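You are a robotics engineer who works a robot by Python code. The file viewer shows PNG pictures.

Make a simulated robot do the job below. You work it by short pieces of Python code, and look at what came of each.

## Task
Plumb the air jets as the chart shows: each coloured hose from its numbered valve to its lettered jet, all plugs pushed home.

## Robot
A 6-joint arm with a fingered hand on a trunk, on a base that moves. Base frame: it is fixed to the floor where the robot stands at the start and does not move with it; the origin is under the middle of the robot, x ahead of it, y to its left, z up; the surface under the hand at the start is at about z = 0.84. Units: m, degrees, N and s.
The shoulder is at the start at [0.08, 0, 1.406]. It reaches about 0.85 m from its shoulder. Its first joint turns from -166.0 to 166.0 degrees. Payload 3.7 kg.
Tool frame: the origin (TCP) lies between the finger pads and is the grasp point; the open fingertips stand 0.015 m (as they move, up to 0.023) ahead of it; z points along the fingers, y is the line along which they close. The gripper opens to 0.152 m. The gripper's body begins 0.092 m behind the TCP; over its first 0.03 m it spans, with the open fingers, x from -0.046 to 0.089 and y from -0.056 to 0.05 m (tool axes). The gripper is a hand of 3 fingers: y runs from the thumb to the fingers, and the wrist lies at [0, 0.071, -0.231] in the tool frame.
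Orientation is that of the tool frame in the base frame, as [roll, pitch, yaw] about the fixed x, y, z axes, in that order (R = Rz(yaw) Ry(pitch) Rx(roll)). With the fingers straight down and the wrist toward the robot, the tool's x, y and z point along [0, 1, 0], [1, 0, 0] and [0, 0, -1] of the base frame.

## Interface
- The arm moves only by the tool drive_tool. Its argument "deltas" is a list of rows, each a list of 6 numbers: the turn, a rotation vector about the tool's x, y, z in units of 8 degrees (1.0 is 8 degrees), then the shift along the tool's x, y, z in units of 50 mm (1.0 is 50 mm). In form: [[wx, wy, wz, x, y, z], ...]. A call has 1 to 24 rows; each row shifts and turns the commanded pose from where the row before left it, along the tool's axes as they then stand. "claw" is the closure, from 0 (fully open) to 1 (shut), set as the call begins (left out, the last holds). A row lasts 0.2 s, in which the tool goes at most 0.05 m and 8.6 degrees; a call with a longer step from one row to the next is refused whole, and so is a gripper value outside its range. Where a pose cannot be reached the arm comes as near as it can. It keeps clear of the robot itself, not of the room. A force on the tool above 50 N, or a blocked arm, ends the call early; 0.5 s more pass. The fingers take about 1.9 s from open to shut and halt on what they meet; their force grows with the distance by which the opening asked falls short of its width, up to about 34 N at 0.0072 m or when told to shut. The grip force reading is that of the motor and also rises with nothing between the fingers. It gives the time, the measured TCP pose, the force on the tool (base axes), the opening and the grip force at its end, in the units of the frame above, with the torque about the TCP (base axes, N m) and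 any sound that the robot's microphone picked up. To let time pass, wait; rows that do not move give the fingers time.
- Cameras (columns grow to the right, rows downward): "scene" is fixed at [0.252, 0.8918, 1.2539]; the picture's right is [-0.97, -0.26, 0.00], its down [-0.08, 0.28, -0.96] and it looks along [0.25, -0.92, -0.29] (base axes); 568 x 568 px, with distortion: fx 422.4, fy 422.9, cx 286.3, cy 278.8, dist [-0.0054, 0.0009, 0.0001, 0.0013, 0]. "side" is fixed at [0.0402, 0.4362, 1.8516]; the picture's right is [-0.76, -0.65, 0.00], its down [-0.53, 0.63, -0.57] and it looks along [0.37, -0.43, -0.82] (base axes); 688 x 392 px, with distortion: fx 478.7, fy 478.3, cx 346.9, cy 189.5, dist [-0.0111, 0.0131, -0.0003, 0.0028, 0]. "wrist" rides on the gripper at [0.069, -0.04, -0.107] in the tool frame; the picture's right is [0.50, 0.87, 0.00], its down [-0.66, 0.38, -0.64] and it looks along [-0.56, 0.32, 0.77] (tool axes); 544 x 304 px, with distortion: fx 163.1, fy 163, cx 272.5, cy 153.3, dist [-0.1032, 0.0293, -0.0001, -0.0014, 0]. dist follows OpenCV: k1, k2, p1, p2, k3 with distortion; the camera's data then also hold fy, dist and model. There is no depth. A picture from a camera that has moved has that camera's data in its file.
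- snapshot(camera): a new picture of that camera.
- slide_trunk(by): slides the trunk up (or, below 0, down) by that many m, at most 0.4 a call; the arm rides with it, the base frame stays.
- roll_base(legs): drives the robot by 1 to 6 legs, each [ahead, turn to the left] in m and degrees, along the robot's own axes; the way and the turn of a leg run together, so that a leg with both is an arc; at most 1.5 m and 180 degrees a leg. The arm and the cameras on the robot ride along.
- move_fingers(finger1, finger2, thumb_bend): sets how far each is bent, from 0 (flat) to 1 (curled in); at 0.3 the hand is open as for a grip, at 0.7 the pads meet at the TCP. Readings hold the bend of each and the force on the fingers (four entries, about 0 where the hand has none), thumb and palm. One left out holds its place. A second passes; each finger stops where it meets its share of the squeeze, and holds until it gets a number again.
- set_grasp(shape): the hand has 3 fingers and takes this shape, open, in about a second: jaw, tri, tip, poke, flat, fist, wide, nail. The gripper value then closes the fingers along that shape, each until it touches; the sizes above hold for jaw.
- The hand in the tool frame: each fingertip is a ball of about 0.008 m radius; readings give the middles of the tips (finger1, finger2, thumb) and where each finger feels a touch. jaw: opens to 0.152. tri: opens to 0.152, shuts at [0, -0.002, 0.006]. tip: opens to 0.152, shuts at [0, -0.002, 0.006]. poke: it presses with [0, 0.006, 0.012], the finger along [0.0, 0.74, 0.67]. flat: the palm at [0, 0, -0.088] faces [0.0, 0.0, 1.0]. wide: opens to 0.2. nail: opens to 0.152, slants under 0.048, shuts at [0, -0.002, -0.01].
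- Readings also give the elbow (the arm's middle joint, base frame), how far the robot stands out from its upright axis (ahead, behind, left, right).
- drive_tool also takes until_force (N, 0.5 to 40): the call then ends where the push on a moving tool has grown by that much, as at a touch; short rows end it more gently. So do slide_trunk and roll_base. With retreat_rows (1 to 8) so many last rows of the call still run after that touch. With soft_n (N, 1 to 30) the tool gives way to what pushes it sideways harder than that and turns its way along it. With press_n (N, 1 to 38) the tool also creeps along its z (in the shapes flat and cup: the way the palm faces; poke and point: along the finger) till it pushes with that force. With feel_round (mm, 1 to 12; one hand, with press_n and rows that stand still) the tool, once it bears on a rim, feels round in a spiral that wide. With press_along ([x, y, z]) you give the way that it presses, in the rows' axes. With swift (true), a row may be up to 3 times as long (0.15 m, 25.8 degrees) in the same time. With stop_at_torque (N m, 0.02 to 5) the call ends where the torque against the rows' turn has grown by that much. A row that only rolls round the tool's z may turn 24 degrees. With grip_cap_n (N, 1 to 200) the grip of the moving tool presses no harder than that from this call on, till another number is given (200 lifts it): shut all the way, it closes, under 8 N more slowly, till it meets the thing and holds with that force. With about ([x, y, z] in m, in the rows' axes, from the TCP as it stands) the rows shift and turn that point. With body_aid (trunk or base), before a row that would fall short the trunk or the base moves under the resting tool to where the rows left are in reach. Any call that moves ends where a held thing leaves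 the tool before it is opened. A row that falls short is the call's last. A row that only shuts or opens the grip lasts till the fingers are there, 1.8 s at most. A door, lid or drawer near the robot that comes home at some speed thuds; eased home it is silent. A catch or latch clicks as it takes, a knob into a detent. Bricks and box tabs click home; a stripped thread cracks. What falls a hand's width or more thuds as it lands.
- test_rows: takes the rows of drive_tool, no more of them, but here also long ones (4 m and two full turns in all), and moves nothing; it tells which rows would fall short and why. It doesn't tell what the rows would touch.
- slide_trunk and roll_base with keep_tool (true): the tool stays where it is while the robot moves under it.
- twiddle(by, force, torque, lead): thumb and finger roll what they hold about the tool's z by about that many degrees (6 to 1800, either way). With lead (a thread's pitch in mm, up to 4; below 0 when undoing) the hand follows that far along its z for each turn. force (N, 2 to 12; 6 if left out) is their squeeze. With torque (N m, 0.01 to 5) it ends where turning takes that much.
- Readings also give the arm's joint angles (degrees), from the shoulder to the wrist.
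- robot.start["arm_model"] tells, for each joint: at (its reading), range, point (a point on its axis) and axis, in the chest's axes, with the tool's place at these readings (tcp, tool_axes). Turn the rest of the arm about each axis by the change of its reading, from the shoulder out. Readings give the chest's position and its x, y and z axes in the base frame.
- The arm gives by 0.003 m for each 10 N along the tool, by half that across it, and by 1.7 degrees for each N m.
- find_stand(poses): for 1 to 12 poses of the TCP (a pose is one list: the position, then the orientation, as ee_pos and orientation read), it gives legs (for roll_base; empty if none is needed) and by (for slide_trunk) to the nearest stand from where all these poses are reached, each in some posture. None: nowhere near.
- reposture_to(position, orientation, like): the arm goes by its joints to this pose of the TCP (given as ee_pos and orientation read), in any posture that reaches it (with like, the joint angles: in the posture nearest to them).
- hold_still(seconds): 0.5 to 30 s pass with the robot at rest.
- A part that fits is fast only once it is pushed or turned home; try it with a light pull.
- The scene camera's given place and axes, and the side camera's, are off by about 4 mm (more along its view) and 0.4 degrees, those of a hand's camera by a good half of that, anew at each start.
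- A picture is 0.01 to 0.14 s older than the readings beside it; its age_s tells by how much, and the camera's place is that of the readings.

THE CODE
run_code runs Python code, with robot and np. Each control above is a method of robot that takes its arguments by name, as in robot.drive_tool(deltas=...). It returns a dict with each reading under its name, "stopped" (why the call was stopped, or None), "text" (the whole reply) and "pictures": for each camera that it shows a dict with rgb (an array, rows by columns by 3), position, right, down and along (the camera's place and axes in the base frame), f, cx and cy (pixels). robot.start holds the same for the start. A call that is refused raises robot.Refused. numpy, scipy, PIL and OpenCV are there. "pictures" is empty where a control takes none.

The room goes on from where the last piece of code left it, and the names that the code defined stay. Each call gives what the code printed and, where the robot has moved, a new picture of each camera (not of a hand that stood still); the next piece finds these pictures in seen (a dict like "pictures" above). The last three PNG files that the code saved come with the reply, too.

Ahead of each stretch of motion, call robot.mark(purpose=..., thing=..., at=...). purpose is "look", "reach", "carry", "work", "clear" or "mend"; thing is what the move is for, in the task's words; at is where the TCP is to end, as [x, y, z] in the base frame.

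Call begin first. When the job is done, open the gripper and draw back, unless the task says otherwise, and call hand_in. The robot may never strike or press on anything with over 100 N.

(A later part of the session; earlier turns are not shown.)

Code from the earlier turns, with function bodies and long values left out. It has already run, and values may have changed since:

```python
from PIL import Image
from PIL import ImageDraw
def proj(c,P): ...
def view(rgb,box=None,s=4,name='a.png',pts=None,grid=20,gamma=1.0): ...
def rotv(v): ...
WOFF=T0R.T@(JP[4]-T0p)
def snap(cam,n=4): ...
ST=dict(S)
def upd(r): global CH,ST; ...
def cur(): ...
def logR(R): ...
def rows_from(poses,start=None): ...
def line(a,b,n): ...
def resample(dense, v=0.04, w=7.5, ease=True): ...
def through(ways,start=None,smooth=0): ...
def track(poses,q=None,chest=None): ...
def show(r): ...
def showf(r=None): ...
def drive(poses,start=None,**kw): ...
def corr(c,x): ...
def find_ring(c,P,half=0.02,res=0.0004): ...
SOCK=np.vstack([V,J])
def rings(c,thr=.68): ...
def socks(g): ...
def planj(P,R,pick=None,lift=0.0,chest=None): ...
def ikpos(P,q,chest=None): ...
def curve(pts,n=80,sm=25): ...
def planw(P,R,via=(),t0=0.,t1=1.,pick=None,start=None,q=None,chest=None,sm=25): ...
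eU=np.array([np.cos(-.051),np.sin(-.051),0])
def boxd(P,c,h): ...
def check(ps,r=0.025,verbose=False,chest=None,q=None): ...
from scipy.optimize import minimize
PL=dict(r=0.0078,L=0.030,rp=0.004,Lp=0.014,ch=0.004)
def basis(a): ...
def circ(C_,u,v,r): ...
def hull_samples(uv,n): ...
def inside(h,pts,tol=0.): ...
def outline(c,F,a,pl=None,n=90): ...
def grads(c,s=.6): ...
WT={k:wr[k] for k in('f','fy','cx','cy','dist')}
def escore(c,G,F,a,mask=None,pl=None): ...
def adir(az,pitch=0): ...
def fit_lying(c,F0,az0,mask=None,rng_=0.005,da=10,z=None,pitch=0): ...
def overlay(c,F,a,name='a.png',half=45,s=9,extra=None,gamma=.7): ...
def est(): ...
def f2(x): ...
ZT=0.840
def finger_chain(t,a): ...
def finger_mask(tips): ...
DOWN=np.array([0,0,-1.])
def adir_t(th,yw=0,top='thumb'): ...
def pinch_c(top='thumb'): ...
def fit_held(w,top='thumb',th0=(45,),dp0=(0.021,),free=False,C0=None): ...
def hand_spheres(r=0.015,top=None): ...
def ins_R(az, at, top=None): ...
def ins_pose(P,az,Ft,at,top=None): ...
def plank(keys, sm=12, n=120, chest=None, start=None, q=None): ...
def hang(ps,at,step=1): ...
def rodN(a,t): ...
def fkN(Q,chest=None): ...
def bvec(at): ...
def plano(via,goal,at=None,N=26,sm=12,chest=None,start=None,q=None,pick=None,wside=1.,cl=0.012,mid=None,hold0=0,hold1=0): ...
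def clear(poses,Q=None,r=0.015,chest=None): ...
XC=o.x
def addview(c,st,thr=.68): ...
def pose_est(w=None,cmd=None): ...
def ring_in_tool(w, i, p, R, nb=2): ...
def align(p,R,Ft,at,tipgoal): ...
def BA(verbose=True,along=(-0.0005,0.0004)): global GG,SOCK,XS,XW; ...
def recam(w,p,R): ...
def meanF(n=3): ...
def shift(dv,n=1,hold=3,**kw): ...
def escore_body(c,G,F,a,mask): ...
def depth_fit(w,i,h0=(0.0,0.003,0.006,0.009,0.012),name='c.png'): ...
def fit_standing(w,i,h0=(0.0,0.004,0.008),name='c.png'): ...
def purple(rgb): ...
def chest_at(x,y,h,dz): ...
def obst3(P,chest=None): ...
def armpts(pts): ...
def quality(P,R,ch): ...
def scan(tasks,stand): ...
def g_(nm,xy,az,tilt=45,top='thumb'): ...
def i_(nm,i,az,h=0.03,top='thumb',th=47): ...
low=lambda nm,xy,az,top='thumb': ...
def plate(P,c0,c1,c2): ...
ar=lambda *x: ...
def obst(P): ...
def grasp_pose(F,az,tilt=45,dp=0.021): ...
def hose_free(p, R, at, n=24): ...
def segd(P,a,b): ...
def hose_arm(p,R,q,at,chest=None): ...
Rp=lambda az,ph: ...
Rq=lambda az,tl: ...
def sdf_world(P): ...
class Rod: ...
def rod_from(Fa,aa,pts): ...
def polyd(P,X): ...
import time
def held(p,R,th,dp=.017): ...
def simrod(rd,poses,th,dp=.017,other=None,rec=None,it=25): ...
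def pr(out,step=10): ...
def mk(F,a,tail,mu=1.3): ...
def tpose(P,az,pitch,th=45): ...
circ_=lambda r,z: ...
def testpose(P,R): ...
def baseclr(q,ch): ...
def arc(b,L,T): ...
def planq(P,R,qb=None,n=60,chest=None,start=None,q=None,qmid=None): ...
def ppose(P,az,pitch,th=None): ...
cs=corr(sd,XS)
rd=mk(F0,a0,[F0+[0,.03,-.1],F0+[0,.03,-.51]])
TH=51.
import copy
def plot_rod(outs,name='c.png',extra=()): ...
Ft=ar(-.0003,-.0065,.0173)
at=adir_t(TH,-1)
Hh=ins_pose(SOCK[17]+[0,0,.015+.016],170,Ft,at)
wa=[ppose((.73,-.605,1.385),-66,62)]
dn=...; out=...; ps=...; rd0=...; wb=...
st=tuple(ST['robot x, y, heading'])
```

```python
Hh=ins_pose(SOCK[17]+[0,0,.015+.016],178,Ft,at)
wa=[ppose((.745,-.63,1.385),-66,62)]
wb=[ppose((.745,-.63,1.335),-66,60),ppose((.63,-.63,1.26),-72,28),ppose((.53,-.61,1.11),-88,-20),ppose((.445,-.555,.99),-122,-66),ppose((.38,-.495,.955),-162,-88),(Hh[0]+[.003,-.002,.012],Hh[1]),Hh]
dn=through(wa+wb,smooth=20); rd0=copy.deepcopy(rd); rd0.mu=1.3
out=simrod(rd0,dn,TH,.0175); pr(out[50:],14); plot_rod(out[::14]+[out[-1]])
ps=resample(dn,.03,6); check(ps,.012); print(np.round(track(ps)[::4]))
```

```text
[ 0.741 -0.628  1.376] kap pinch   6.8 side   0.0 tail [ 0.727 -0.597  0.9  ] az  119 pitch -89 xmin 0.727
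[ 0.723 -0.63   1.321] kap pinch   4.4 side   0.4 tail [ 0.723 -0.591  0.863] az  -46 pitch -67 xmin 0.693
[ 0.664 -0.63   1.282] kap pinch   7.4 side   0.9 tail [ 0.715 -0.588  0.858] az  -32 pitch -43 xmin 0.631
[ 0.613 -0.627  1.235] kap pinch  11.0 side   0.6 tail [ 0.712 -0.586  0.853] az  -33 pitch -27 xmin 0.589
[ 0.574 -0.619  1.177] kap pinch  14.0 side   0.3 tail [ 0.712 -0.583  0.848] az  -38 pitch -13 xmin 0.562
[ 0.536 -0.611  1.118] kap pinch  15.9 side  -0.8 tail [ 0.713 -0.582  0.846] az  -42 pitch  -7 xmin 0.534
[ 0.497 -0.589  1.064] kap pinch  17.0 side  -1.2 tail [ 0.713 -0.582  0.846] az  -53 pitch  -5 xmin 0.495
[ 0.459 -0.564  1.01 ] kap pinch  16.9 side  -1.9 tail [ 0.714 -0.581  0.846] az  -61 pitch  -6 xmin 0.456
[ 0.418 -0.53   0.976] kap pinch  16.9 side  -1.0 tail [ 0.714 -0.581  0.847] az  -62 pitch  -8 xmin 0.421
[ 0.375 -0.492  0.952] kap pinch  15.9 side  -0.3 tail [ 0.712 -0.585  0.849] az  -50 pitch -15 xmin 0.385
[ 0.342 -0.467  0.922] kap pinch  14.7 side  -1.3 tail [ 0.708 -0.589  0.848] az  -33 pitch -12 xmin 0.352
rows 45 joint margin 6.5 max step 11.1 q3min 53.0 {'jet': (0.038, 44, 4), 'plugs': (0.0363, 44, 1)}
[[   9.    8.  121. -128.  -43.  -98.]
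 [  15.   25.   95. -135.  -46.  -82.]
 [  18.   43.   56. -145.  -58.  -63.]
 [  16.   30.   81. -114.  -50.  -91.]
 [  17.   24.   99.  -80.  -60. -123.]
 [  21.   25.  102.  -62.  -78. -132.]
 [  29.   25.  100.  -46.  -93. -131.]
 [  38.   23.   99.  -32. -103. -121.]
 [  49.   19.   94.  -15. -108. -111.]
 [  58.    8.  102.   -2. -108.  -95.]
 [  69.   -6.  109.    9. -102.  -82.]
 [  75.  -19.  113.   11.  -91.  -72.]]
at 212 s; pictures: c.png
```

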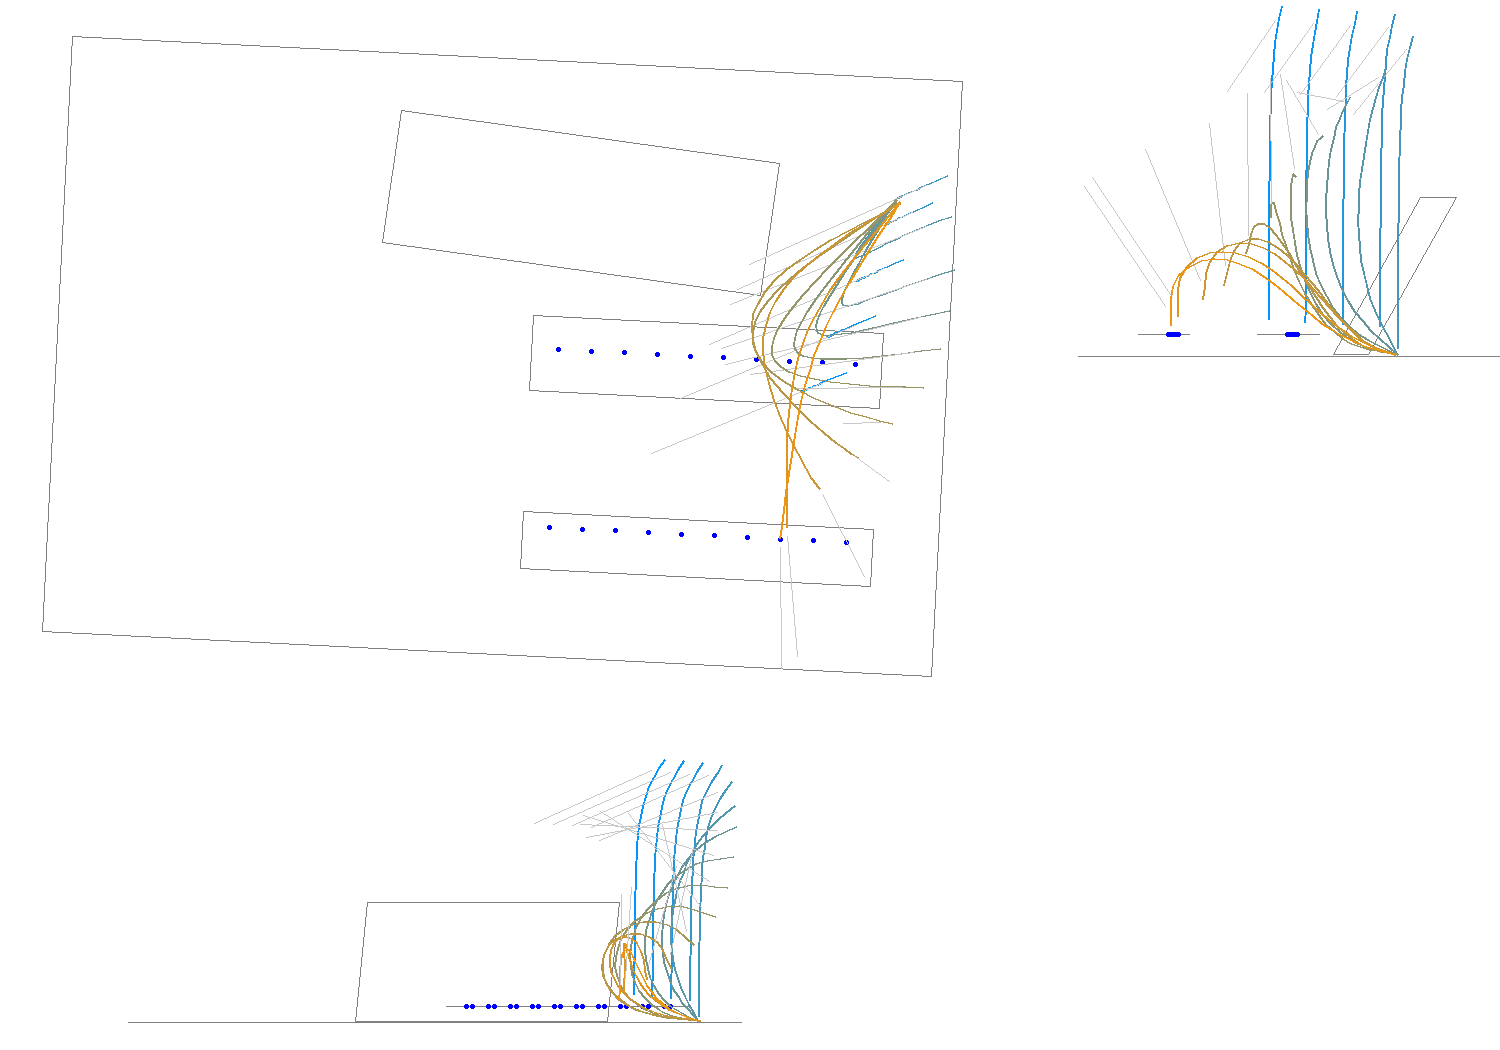

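```python
def smooth_rows(dense,n):
    c=[0]
    for a,b in zip(dense[:-1],dense[1:]): c.append(c[-1]+max(np.linalg.norm(b[0]-a[0])/.04,np.degrees(np.linalg.norm(logR(a[1].T@b[1])))/7.5,1e-9))
    c=np.array(c); t=np.arange(1,n+1)/n; s=(t-np.sin(2*np.pi*t)/2/np.pi)*c[-1]; out=[]
    for x in s:
        i=int(np.clip(np.searchsorted(c,x-1e-12),1,len(c)-1)); u=min(1,(x-c[i-1])/(c[i]-c[i-1])); a,b=dense[i-1],dense[i]; out.append((a[0]+(b[0]-a[0])*u,a[1]@rotv(logR(a[1].T@b[1])*u)))
    return out
robot.mark(purpose='carry',thing='teal hose plug to jet H',at=[float(v) for v in Hh[0]])
d1=through([ppose((.72,-.618,1.39),-66,62),ppose((.745,-.63,1.355),-66,61)],smooth=8)
drive(smooth_rows(d1,15)); showf()
sd=snap('side'); view(sd['rgb'],(360,0,480,90),8,'b.png',grid=10)
```

```text
t 215.0 stop None pos [0.7439, -0.6317, 1.3557] rpy [-80.2, 0.2, -156.1] F [0.6, -0.6, -0.8] w 0.038 ff 13.4 q [17.6, 43.0, 0.0, 54.1, -144.9, -60.0, -62.2] chest [0.0734, -0.2968, 1.4751]
bend [0.69, 0.69, 1.0] forces [13.6, 12.9, 0.0, 0.1, 0.0, 0.0] tips [[0.0101, 0.0062, 0.005], [-0.0103, 0.0055, 0.005], [-0.0008, 0.0289, -0.0424]] {'touch': [[0.0051, 0.0081, 0.0104], [-0.0056, 0.0078, 0.0092], None]}
at 215 s; pictures: scene, wrist, side, b.png
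```

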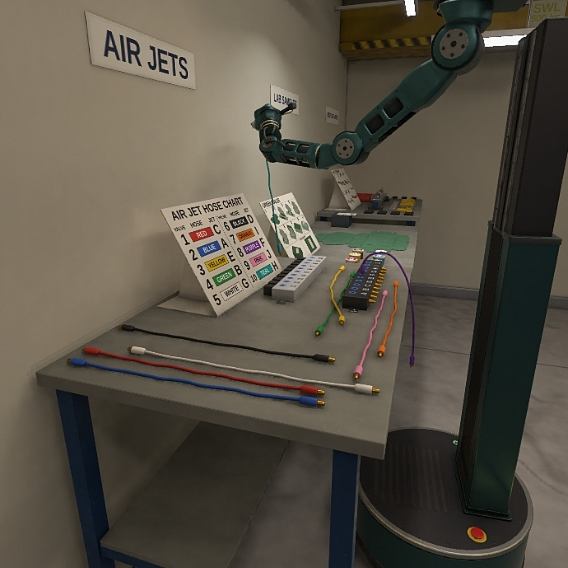

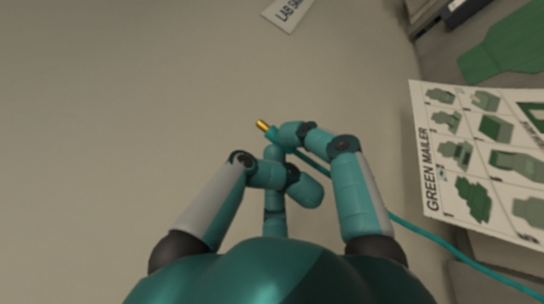

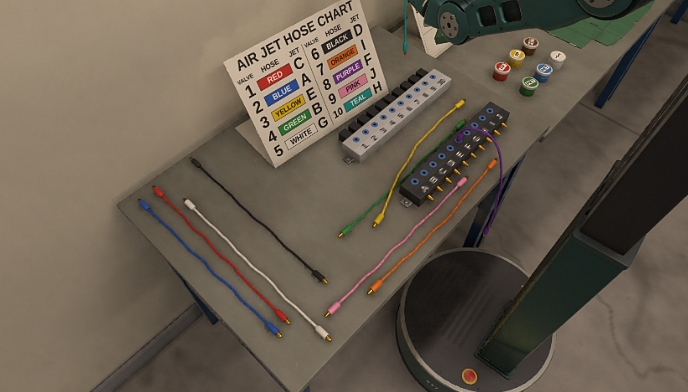

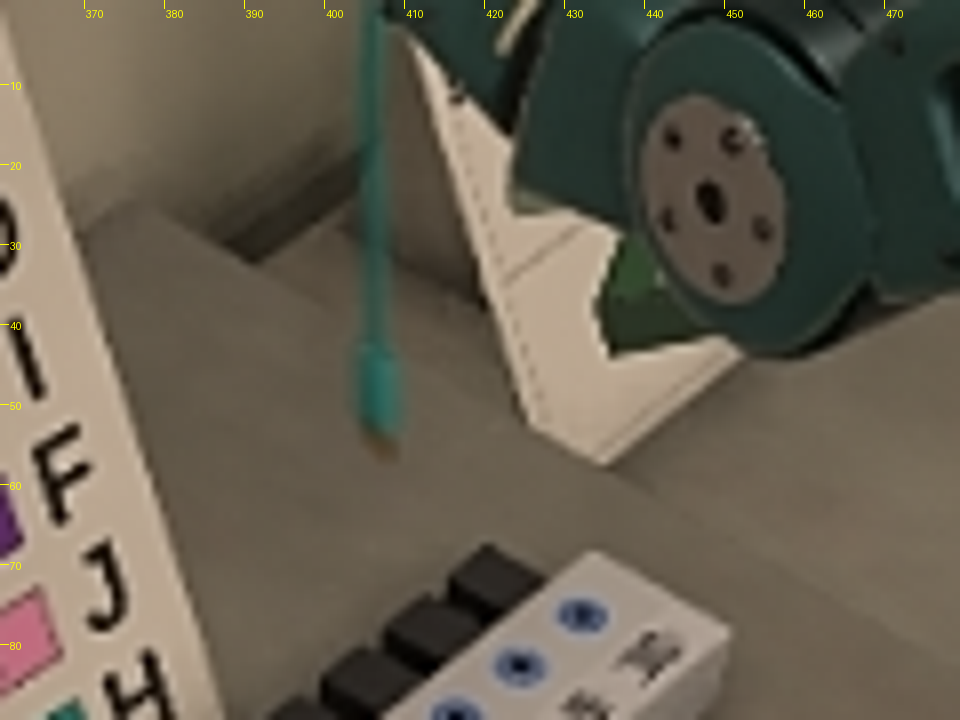

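```python
p,R=cur(); F0,a0=held(p,R,TH,.0175); rd=mk(F0,a0,[F0+[0,.03,-.1],F0+[0,.03,-.51]]); rd.step((F0,a0),it=300,visc=0); print(rd.X[-1])
ims=[]
for k in range(3):
    s1_=robot.snapshot(camera='side'); ims.append(view(s1_['pictures']['side']['rgb'],(380,10,430,80),8,None,pts=proj(cs,rd.X[-3:]),grid=10)); time.sleep(.3)
W=Image.new('RGB',(1200,560)); [W.paste(im,(400*i,0)) for i,im in enumerate(ims)]; W.save('a.png')
```

```text
[ 0.7296 -0.5987  0.8576]
at 219 s; pictures: a.png
```

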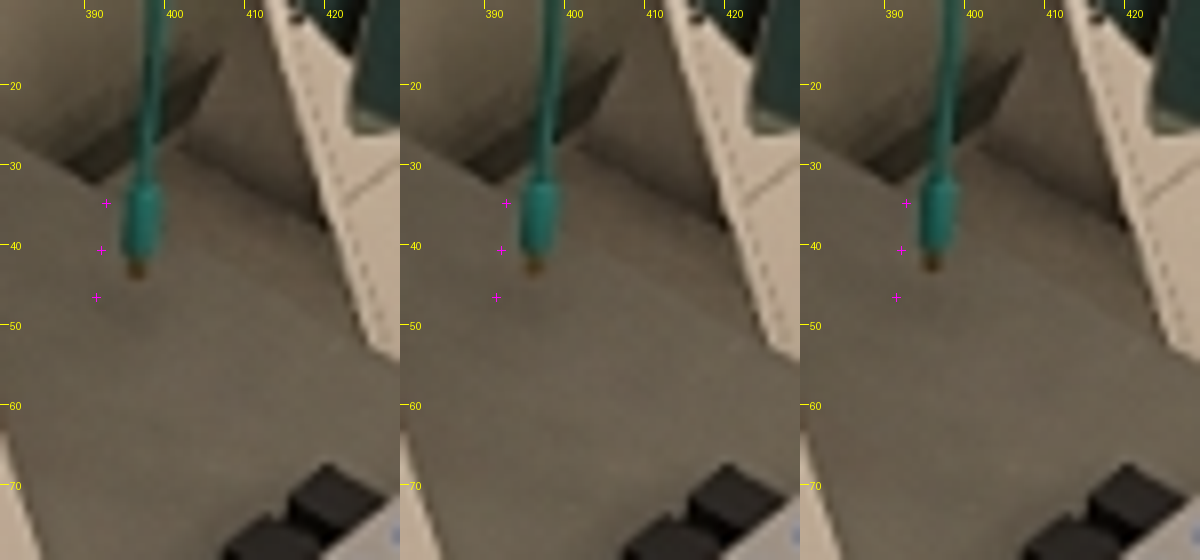

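```python
wb[0]=ppose((.742,-.617,1.325),-66,60)
dn=through(wb,smooth=8); ps=line(cur(),wb[0],4)+resample(through(wb[1:],start=wb[0],smooth=20),.028,5.5); check(ps,.012)
print(robot.test_rows(deltas=rows_from(ps)[:24])['text'][:60])
drive(ps); showf()
w=snap('wrist'); Ft,at,x,s_,c=fit_held(w,th0=(52,),dp0=(.018,)); print(Ft,x,s_)
p,R=pose_est(w); dl,obs,cw=ring_in_tool(w,17,p,R); print(dl,obs)
tip=p+R@(Ft+at*PL['Lp']); print('tip - socket',tip-SOCK[17]-(dl if dl is not None else 0),'axis',R@at)
overlay(c,Ft,at,'a.png',half=50,extra=proj(cw,SOCK[15:20]+(dl if dl is not None else 0)))
```

```text
rows 43 joint margin 6.5 max step 10.1 q3min 51.0 {'jet': (0.038, 42, 4), 'plugs': (0.0363, 42, 1)}
every row is in reach
fingertips at the last pose, as now be
t 229.0 stop None pos [0.3421, -0.4682, 0.9229] rpy [129.1, -0.7, 89.2] F [0.7, -0.3, -0.1] w 0.0385 ff 14.1 q [74.9, -19.5, 0.0, 113.4, 10.6, -91.1, -71.5] chest [0.0734, -0.2968, 1.4751]
bend [0.69, 0.69, 1.0] forces [14.2, 14.0, 0.0, 0.1, 0.0, 0.0] tips [[0.0101, 0.0062, 0.005], [-0.0103, 0.0055, 0.005], [-0.0008, 0.0289, -0.0424]] {'touch': [[0.0063, 0.0085, 0.01], [-0.0058, 0.0082, 0.0108], None]}
[ 0.0002 -0.0071  0.0159] [53.4598 16.8752 -1.0316  0.4474  0.2125] 0.4495364040205415
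[ 0.0003  0.0003 -0.0002] [('G', 0.93), ('H', 0.92), ('I', 0.88), ('J', 0.82)]
tip - socket [-0.0024 -0.0012  0.018 ] axis [-0.0447  0.0204 -0.9988]
at 229 s; pictures: scene, wrist, side, a.png
```

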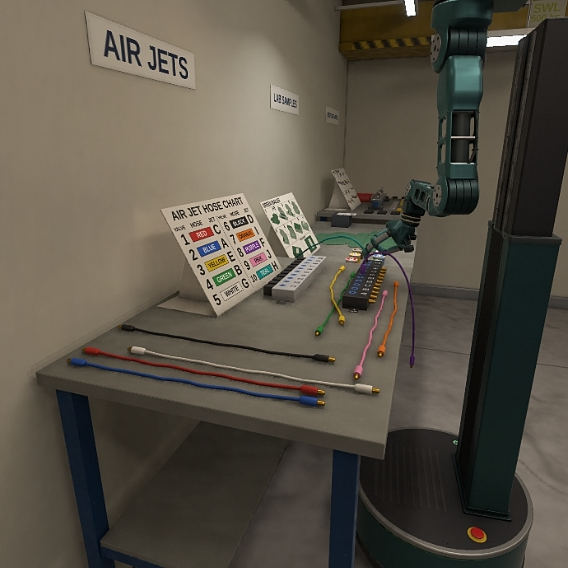

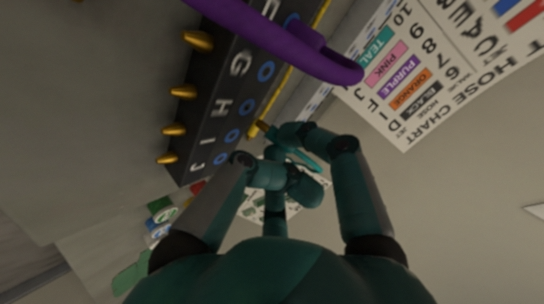

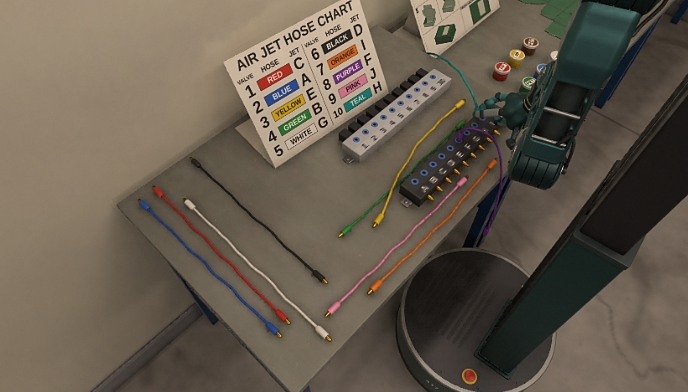

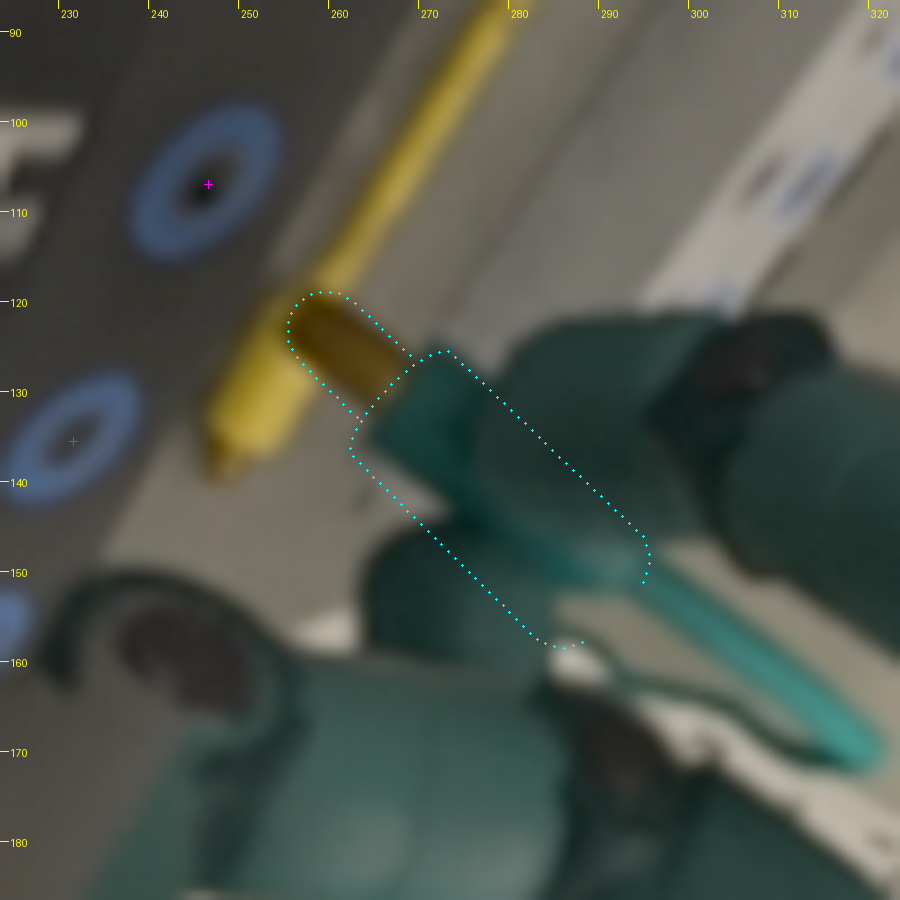

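```python
def touch_mid():
    t=ST.get('touch'); 
    return None if not t or t[0] is None or t[1] is None else (np.array(t[0])+np.array(t[1]))/2
def fit_held2(w,th0=(40,50,60),dp0=(.017,),sb=2.,ms=True):
    c=corr(WT,XW); c['rgb']=w['rgb']; mk=finger_mask(ST['fingertips']); tm=touch_mid(); C0=pinch_c() if tm is None else (pinch_c()+tm)/2; C0[0]=pinch_c()[0]*.5; G=grads(c)
    def un(x):
        a=adir_t(x[0],x[3]); b=adir_t(x[0]+90,0); s=adir_t(0,90)
        return C0+a*x[1]/1000+b*x[2]/1000+s*x[4]/1000,a
    def f(x): return -escore(c,G,*un(x),mk)+.004*((x[2]/sb)**2+(x[3]/2)**2+(x[4]/.4)**2)
    rs=[]
    for t in th0:
        for d in dp0:
            for b0 in (0,-2):
                x0=np.array([t,d*1000,b0,0,0.]); rs.append(minimize(f,x0,method='Nelder-Mead',options=dict(xatol=.03,fatol=1e-5,initial_simplex=x0+np.vstack([np.zeros(5),np.diag([4,1.5,1,1.5,.3])]))))
    rs.sort(key=lambda o:o.fun)
    if ms: print([ (np.round(o.x,1).tolist(),round(-o.fun,3)) for o in rs[:4]])
    o=rs[0]; F,a=un(o.x); return F,a,o.x,-o.fun,c
w=snap('wrist',8)
Ft,at,x,s_,c=fit_held2(w,th0=(52,60,68)); print(Ft,at,Ft+at*.015)
overlay(c,Ft,at,'a.png',half=32,s=14,gamma=.5)
sc=snap('scene',6); cc=corr(sc,XC); overlay(cc,p+R@Ft,R@at,'b.png',half=20,s=20,gamma=.6)
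sd=snap('side',6); cs=corr(sd,XS); overlay(cs,p+R@Ft,R@at,'c.png',half=20,s=20,gamma=.6)
```

```text
[([63.3, 17.1, -4.5, -1.9, 0.1], np.float64(0.492)), ([63.3, 17.1, -4.5, -1.9, 0.1], np.float64(0.492)), ([63.3, 17.1, -4.5, -1.9, 0.1], np.float64(0.492)), ([63.3, 17.1, -4.5, -1.9, 0.1], np.float64(0.492))]
[-0.0005 -0.0061  0.0194] [-0.0332 -0.8927  0.4494] [-0.001  -0.0195  0.0261]
at 229 s; pictures: a.png, b.png, c.png
```

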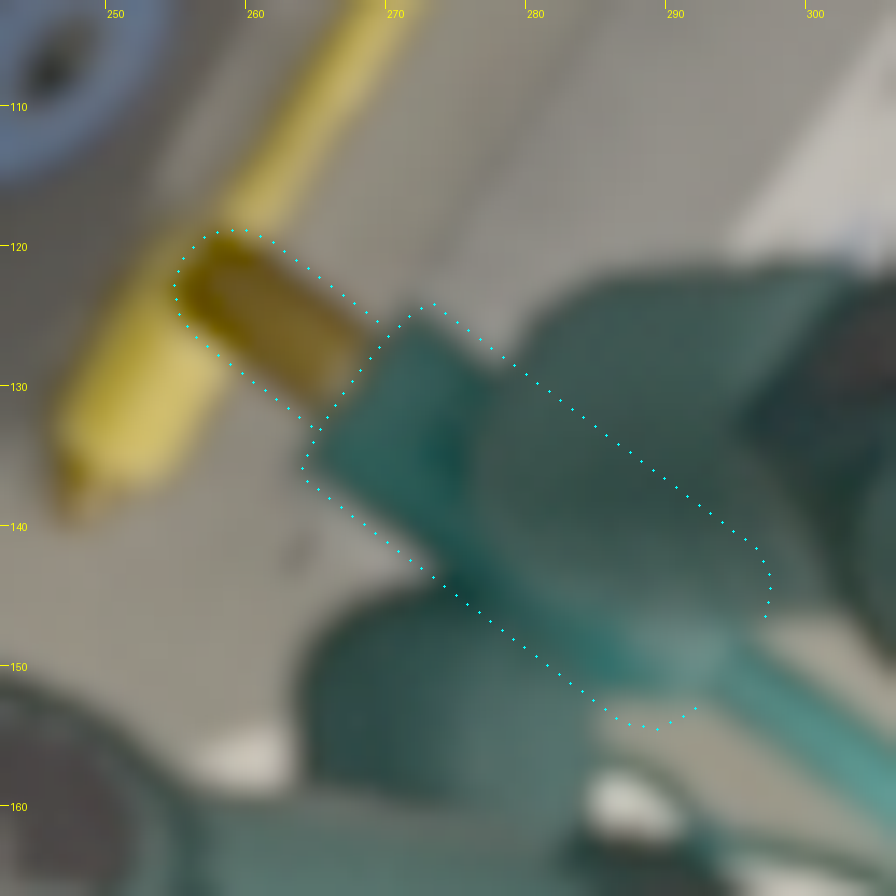

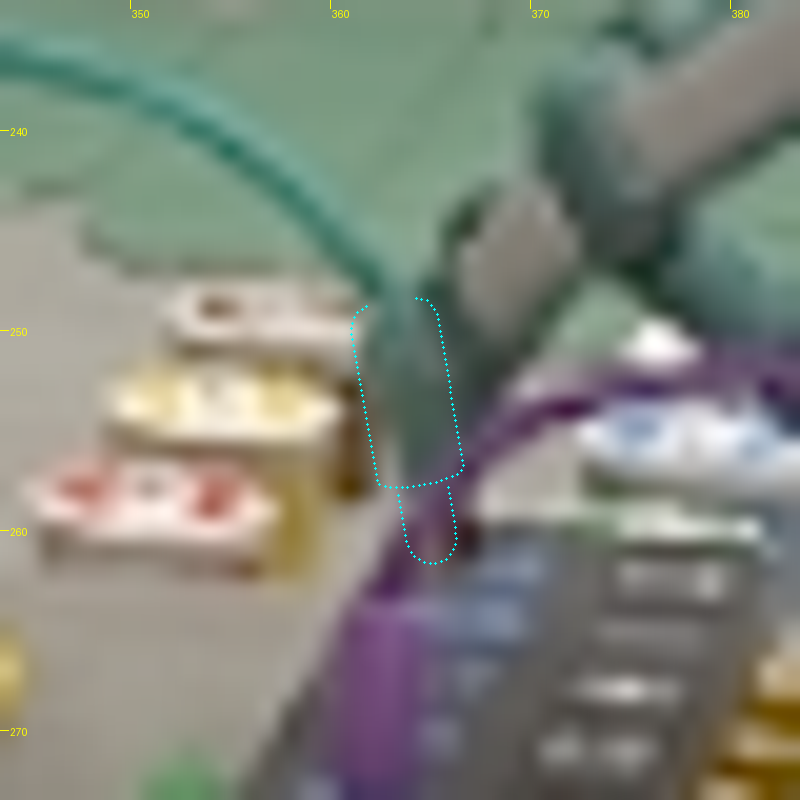

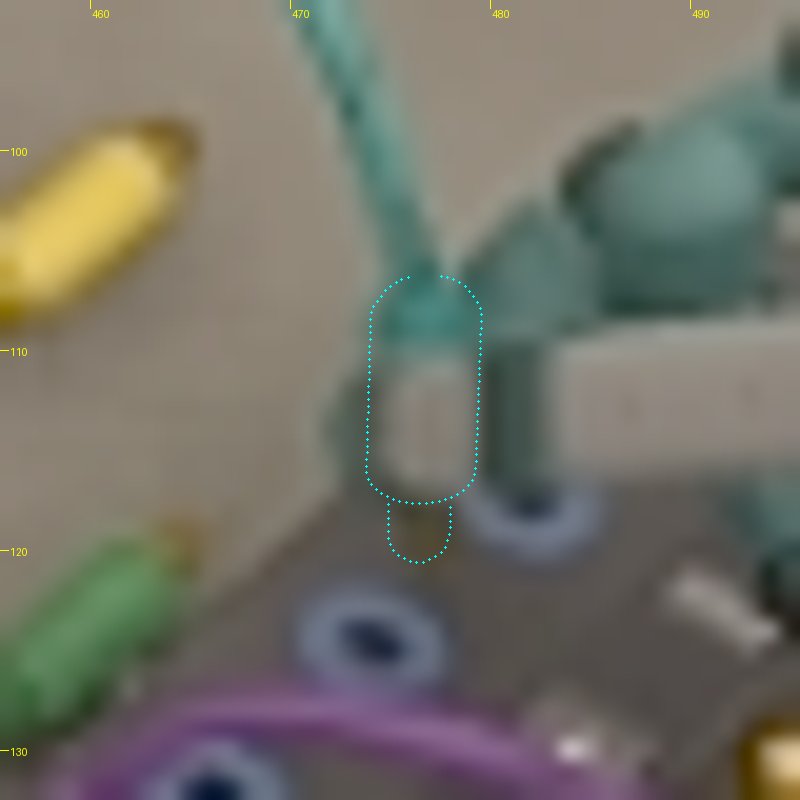

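```python
def sock_est(w,i):
    p,R=pose_est(w); dl,obs,cw=ring_in_tool(w,i,p,R); return p,R,SOCK[i]+(dl if dl is not None else 0),obs,cw
def fit_held3(w,th0=(40,50,60),dp0=(.017,),sb=2.,sy=2.5):
    c=corr(WT,XW); c['rgb']=w['rgb']; mk=finger_mask(ST['fingertips']); tm=touch_mid(); C0=pinch_c() if tm is None else tm.copy(); C0[0]=pinch_c()[0]*.5; G=grads(c)
    def un(x):
        a=adir_t(x[0],x[3]); b=adir_t(x[0]+90,0); s=adir_t(0,90)
        return C0+a*x[1]/1000+b*x[2]/1000+s*x[4]/1000,a
    def f(x): return -escore(c,G,*un(x),mk)+.004*(((x[2]+.5)/sb)**2+(x[3]/sy)**2+(x[4]/.4)**2)
    rs=[minimize(f,x0,method='Nelder-Mead',options=dict(xatol=.03,fatol=1e-5,initial_simplex=x0+np.vstack([np.zeros(5),np.diag([4,1.5,1,1.5,.3])]))) for x0 in [np.array([t,d*1000,b0,0,0.]) for t in th0 for d in dp0 for b0 in (0,-2)]]
    o=min(rs,key=lambda o:o.fun); F,a=un(o.x); return F,a,o.x,-o.fun,c
def look(i,th0,name='a.png',dp0=(.017,)):
    global w,Ft,at,p,R,So
    w=snap('wrist',6); Ft,at,x,s_,c=fit_held3(w,th0=th0,dp0=dp0); p,R,So,obs,cw=sock_est(w,i); tip=p+R@(Ft+at*PL['Lp'])
    print('fit',np.round(x,1),round(s_,2),'rings',np.round((So-SOCK[i])*1000,1),obs,'| tip-socket mm',np.round((tip-So)*1000,1),'axis deg',np.round(np.degrees((R@at)[:2]),1))
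    overlay(c,Ft,at,name,half=36,s=12,gamma=.55,extra=proj(cw,So)); return x
x=look(17,(63,))
g=align(p,R,Ft,at,So+[0,0,.005]); ps=line((p,R),g,4); check(ps,.010)
drive(ps,start=(p,R),until_force=3); showf()
x=look(17,(63,))
```

```text
fit [66.  17.2 -3.2 -2.4 -0. ] 0.52 rings [ 0.3  0.2 -0.2] [('G', 0.93), ('H', 0.92), ('I', 0.88), ('J', 0.82)] | tip-socket mm [-1.6 -3.  16.5] axis deg [-14.9  -1.5]
rows 4 joint margin 26.5 max step 5.3 q3min 100.0 {'table': (0.0522, 3, 10), 'jet': (0.0177, 3, 10), 'plugs': (0.0378, 2, 1)}
t 230.4 stop None pos [0.3359, -0.4671, 0.9079] rpy [114.1, -2.5, 89.9] F [-1.0, -0.5, 1.0] w 0.0379 ff 14.2 q [91.9, -18.5, 0.0, 100.0, 26.1, -84.4, -92.4] chest [0.0733, -0.2971, 1.4751]
bend [0.69, 0.69, 1.0] forces [14.4, 14.1, 0.0, 0.0, 0.0, 0.1] tips [[0.0101, 0.0062, 0.005], [-0.0103, 0.0055, 0.005], [-0.0008, 0.0289, -0.0424]] {'touch': [[0.0065, 0.0083, 0.0098], [-0.0059, 0.0085, 0.0111], None]}
fit [66.5 17.4 -3.8 -2.9 -0.1] 0.54 rings [0.2 0.1 0.5] [('G', 0.81), ('H', 0.77)] | tip-socket mm [0.3 0.1 3.2] axis deg [-0.6 -0.4]
at 231 s; pictures: scene, wrist, side, a.png
```

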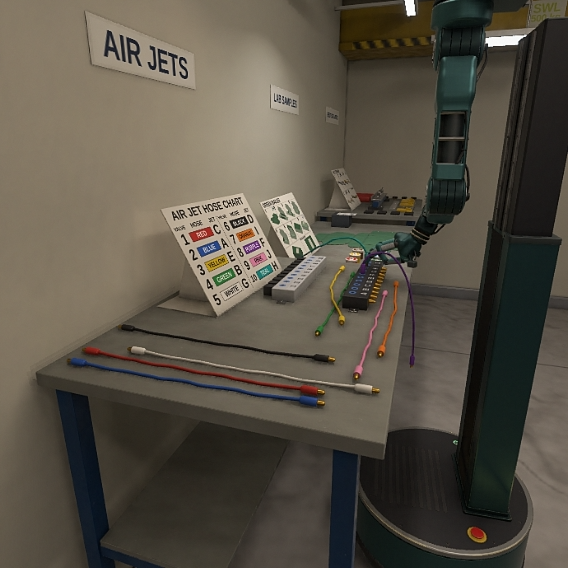

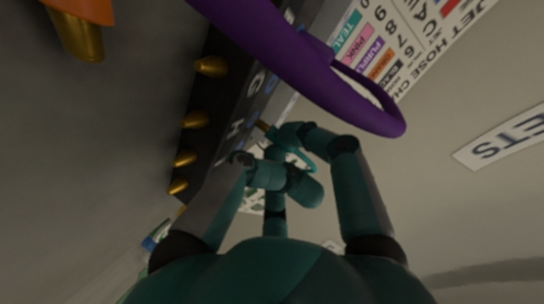

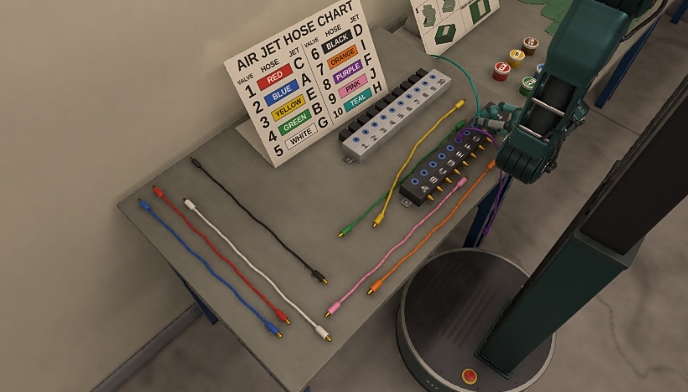

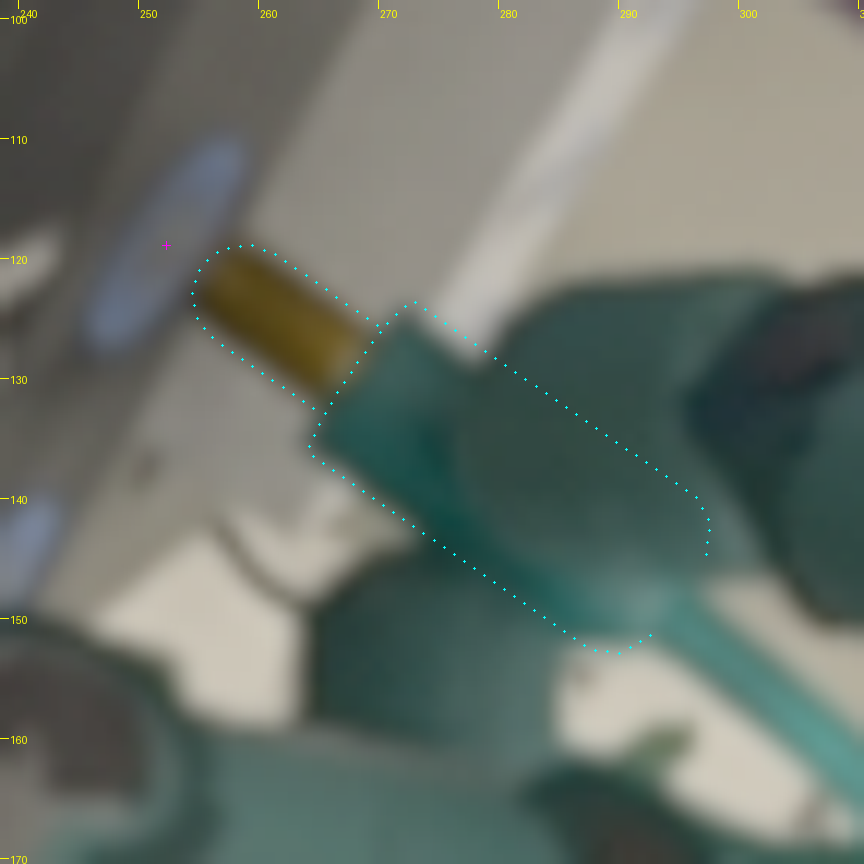

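```python
robot.mark(purpose='work',thing='push teal plug into jet H',at=[float(v) for v in p-[0,0,.018]])
def status(i=None):
    p,R=pose_est(); tm=touch_mid(); S0=So
    print('t',ST['time_s'],'stop',ST['stopped'],'F',ST['force'],'T',ST['wrist_torque'],'ff',ST['finger forces'][:3],'heard',ST.get('heard'),'| front gap',np.round((p+R@Ft-S0)*1000,1),'touch',None if tm is None else np.round((p+R@tm-S0)*1000,1),'tipsx',np.round([ST['fingertips'][0][0]*1000,ST['fingertips'][1][0]*1000],1))
def down(d,n,F,**kw):
    p,R=cur(); row=[0,0,0]+[float(v) for v in R.T@(DOWN*d)/.05/n]; r=upd(robot.drive_tool(deltas=[row]*n+[[0]*6]*2,until_force=F,**kw)); status(); return r
r=down(.012,6,4)
```

```text
t 232.8 stop stopped in row 5: the force on the tool changed by as much as was asked; the commanded pose now lies on the row's line, as far along as the tool got F [-0.7, 0.4, 1.6] T [0.03, 0.02, 0.0] ff [14.3, 13.6, 0.0] heard None | front gap [-0.2  0.7 13.2] touch [-4.4  0.9 30.5] tipsx [10.1 -9.8]
at 233 s; pictures: scene, wrist, side
```

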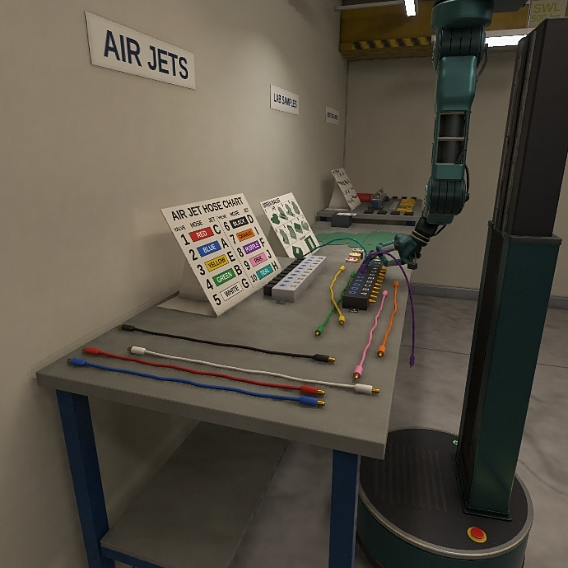

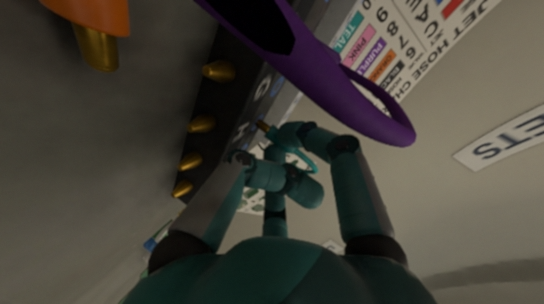

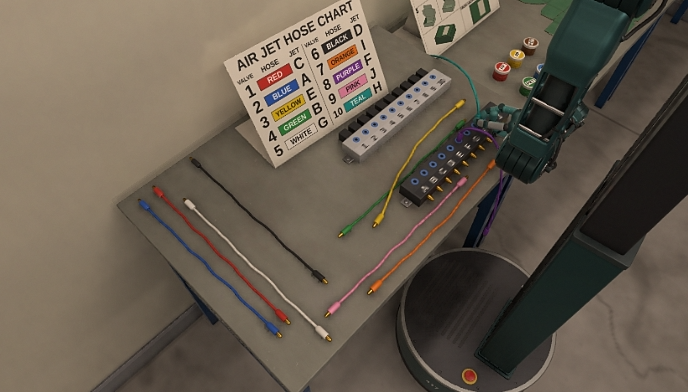

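```python
def feel(rr=4,N=6):
    p,R=cur(); r=upd(robot.drive_tool(deltas=[[0]*6]*3,press_n=N,feel_round=rr,press_along=[float(v) for v in R.T@DOWN])); status()
    print([l for l in r['text'].split('\n') if 'fe' in l and 'force' not in l[:15]][:3]); return r
r=feel(4,6)
x=look(17,(66,))
```

```text
t 240.2 stop stopped in row 3: the held thing left the tool; the commanded pose is now the measured one F [0.3, 0.3, 0.6] T [0.0, 0.0, 0.03] ff [0.0, 0.0, 0.0] heard None | front gap [3.3 0.1 8. ] touch None tipsx [ 5.9 -5. ]
[]
fit [67.6 16.7 -0.1  0.7 -0. ] 0.29 rings [0. 0. 0.] [] | tip-socket mm [-10.4   2.3  -8.1] axis deg [1.9 3.7]
at 240 s; pictures: scene, wrist, side, a.png
```

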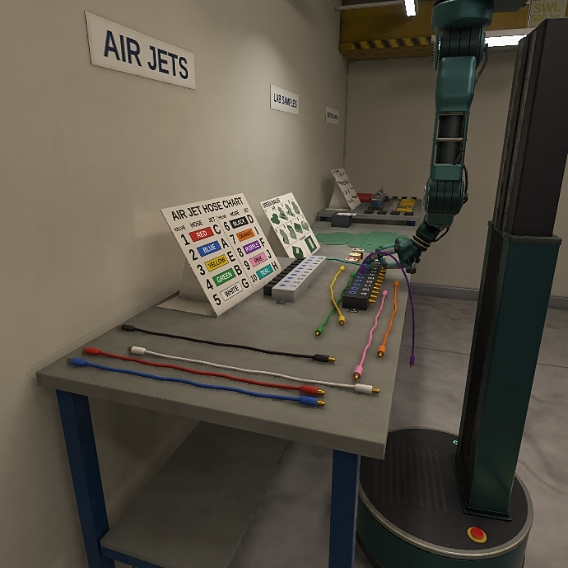

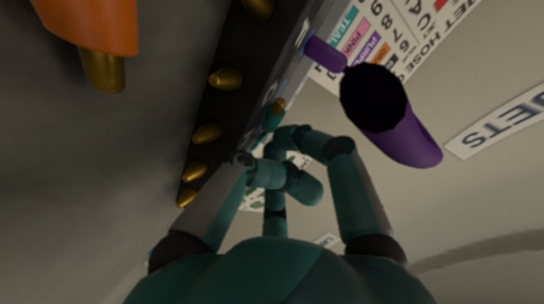

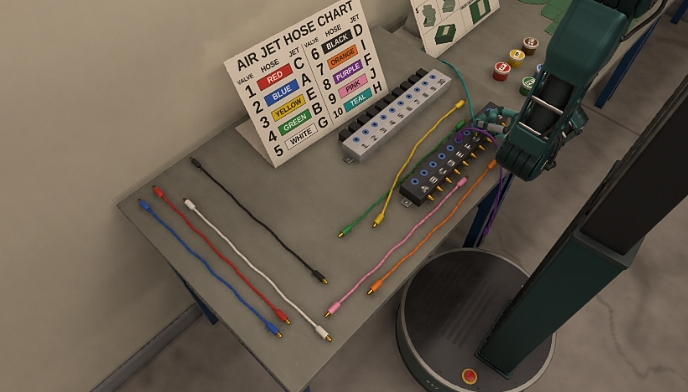

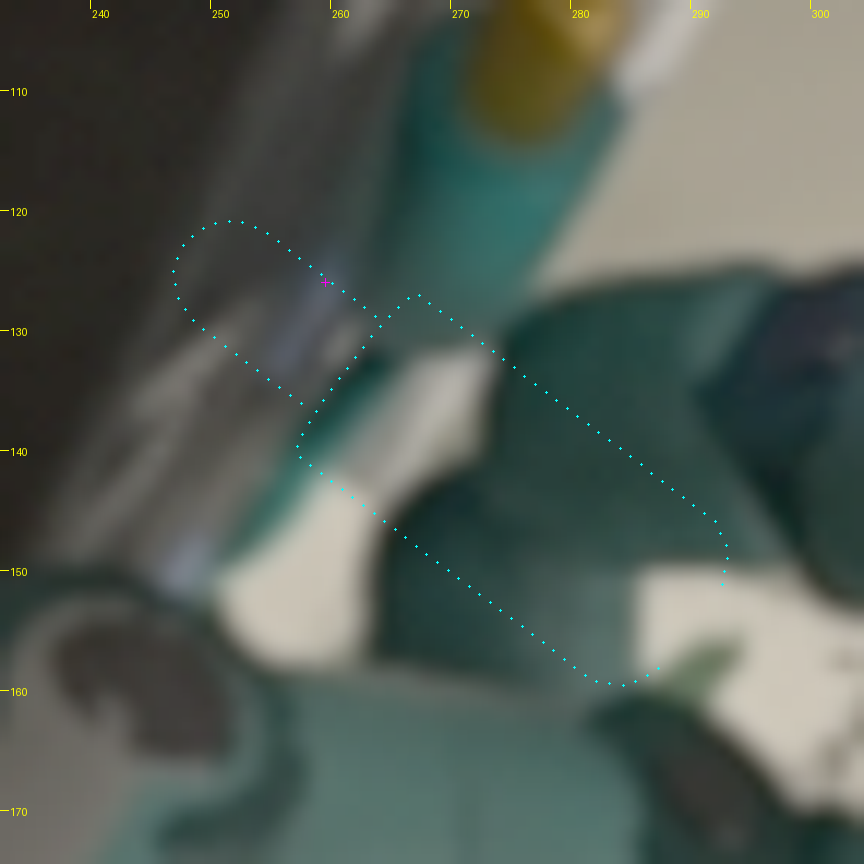

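```python
w=snap('wrist',6); sd=snap('side',6); sc=snap('scene',6); cs=corr(sd,XS); cc=corr(sc,XC); p,R=pose_est(w); cw=corr(recam(w,p,R),XW)
view(sd['rgb'],(400,30,530,160),8,'a.png',grid=10,gamma=.7); view(sc['rgb'],(290,215,420,300),9,'b.png',grid=10,gamma=.7); view(w['rgb'],(200,20,380,200),5.5,'c.png',grid=10,gamma=.6)
print(r['text'][:100]); show(ST)
```

```text
time_s: 240.2
ee_pos: [0.3378, -0.4662, 0.8964]
orientation: [110.4, -3.0, 89.7]
force: [0.3, 0.3, 0
t 240.2 stop stopped in row 3: the held thing left the tool; the commanded pose is now the measured one pos [0.3378, -0.4662, 0.8964] rpy [110.4, -3.0, 89.7] F [0.3, 0.3, 0.6] w 0.0347 ff 0.1 q [94.5, -17.2, 0.0, 93.8, 29.7, -82.0, -96.8] chest [0.0731, -0.2967, 1.4751]
at 240 s; pictures: a.png, b.png, c.png
```

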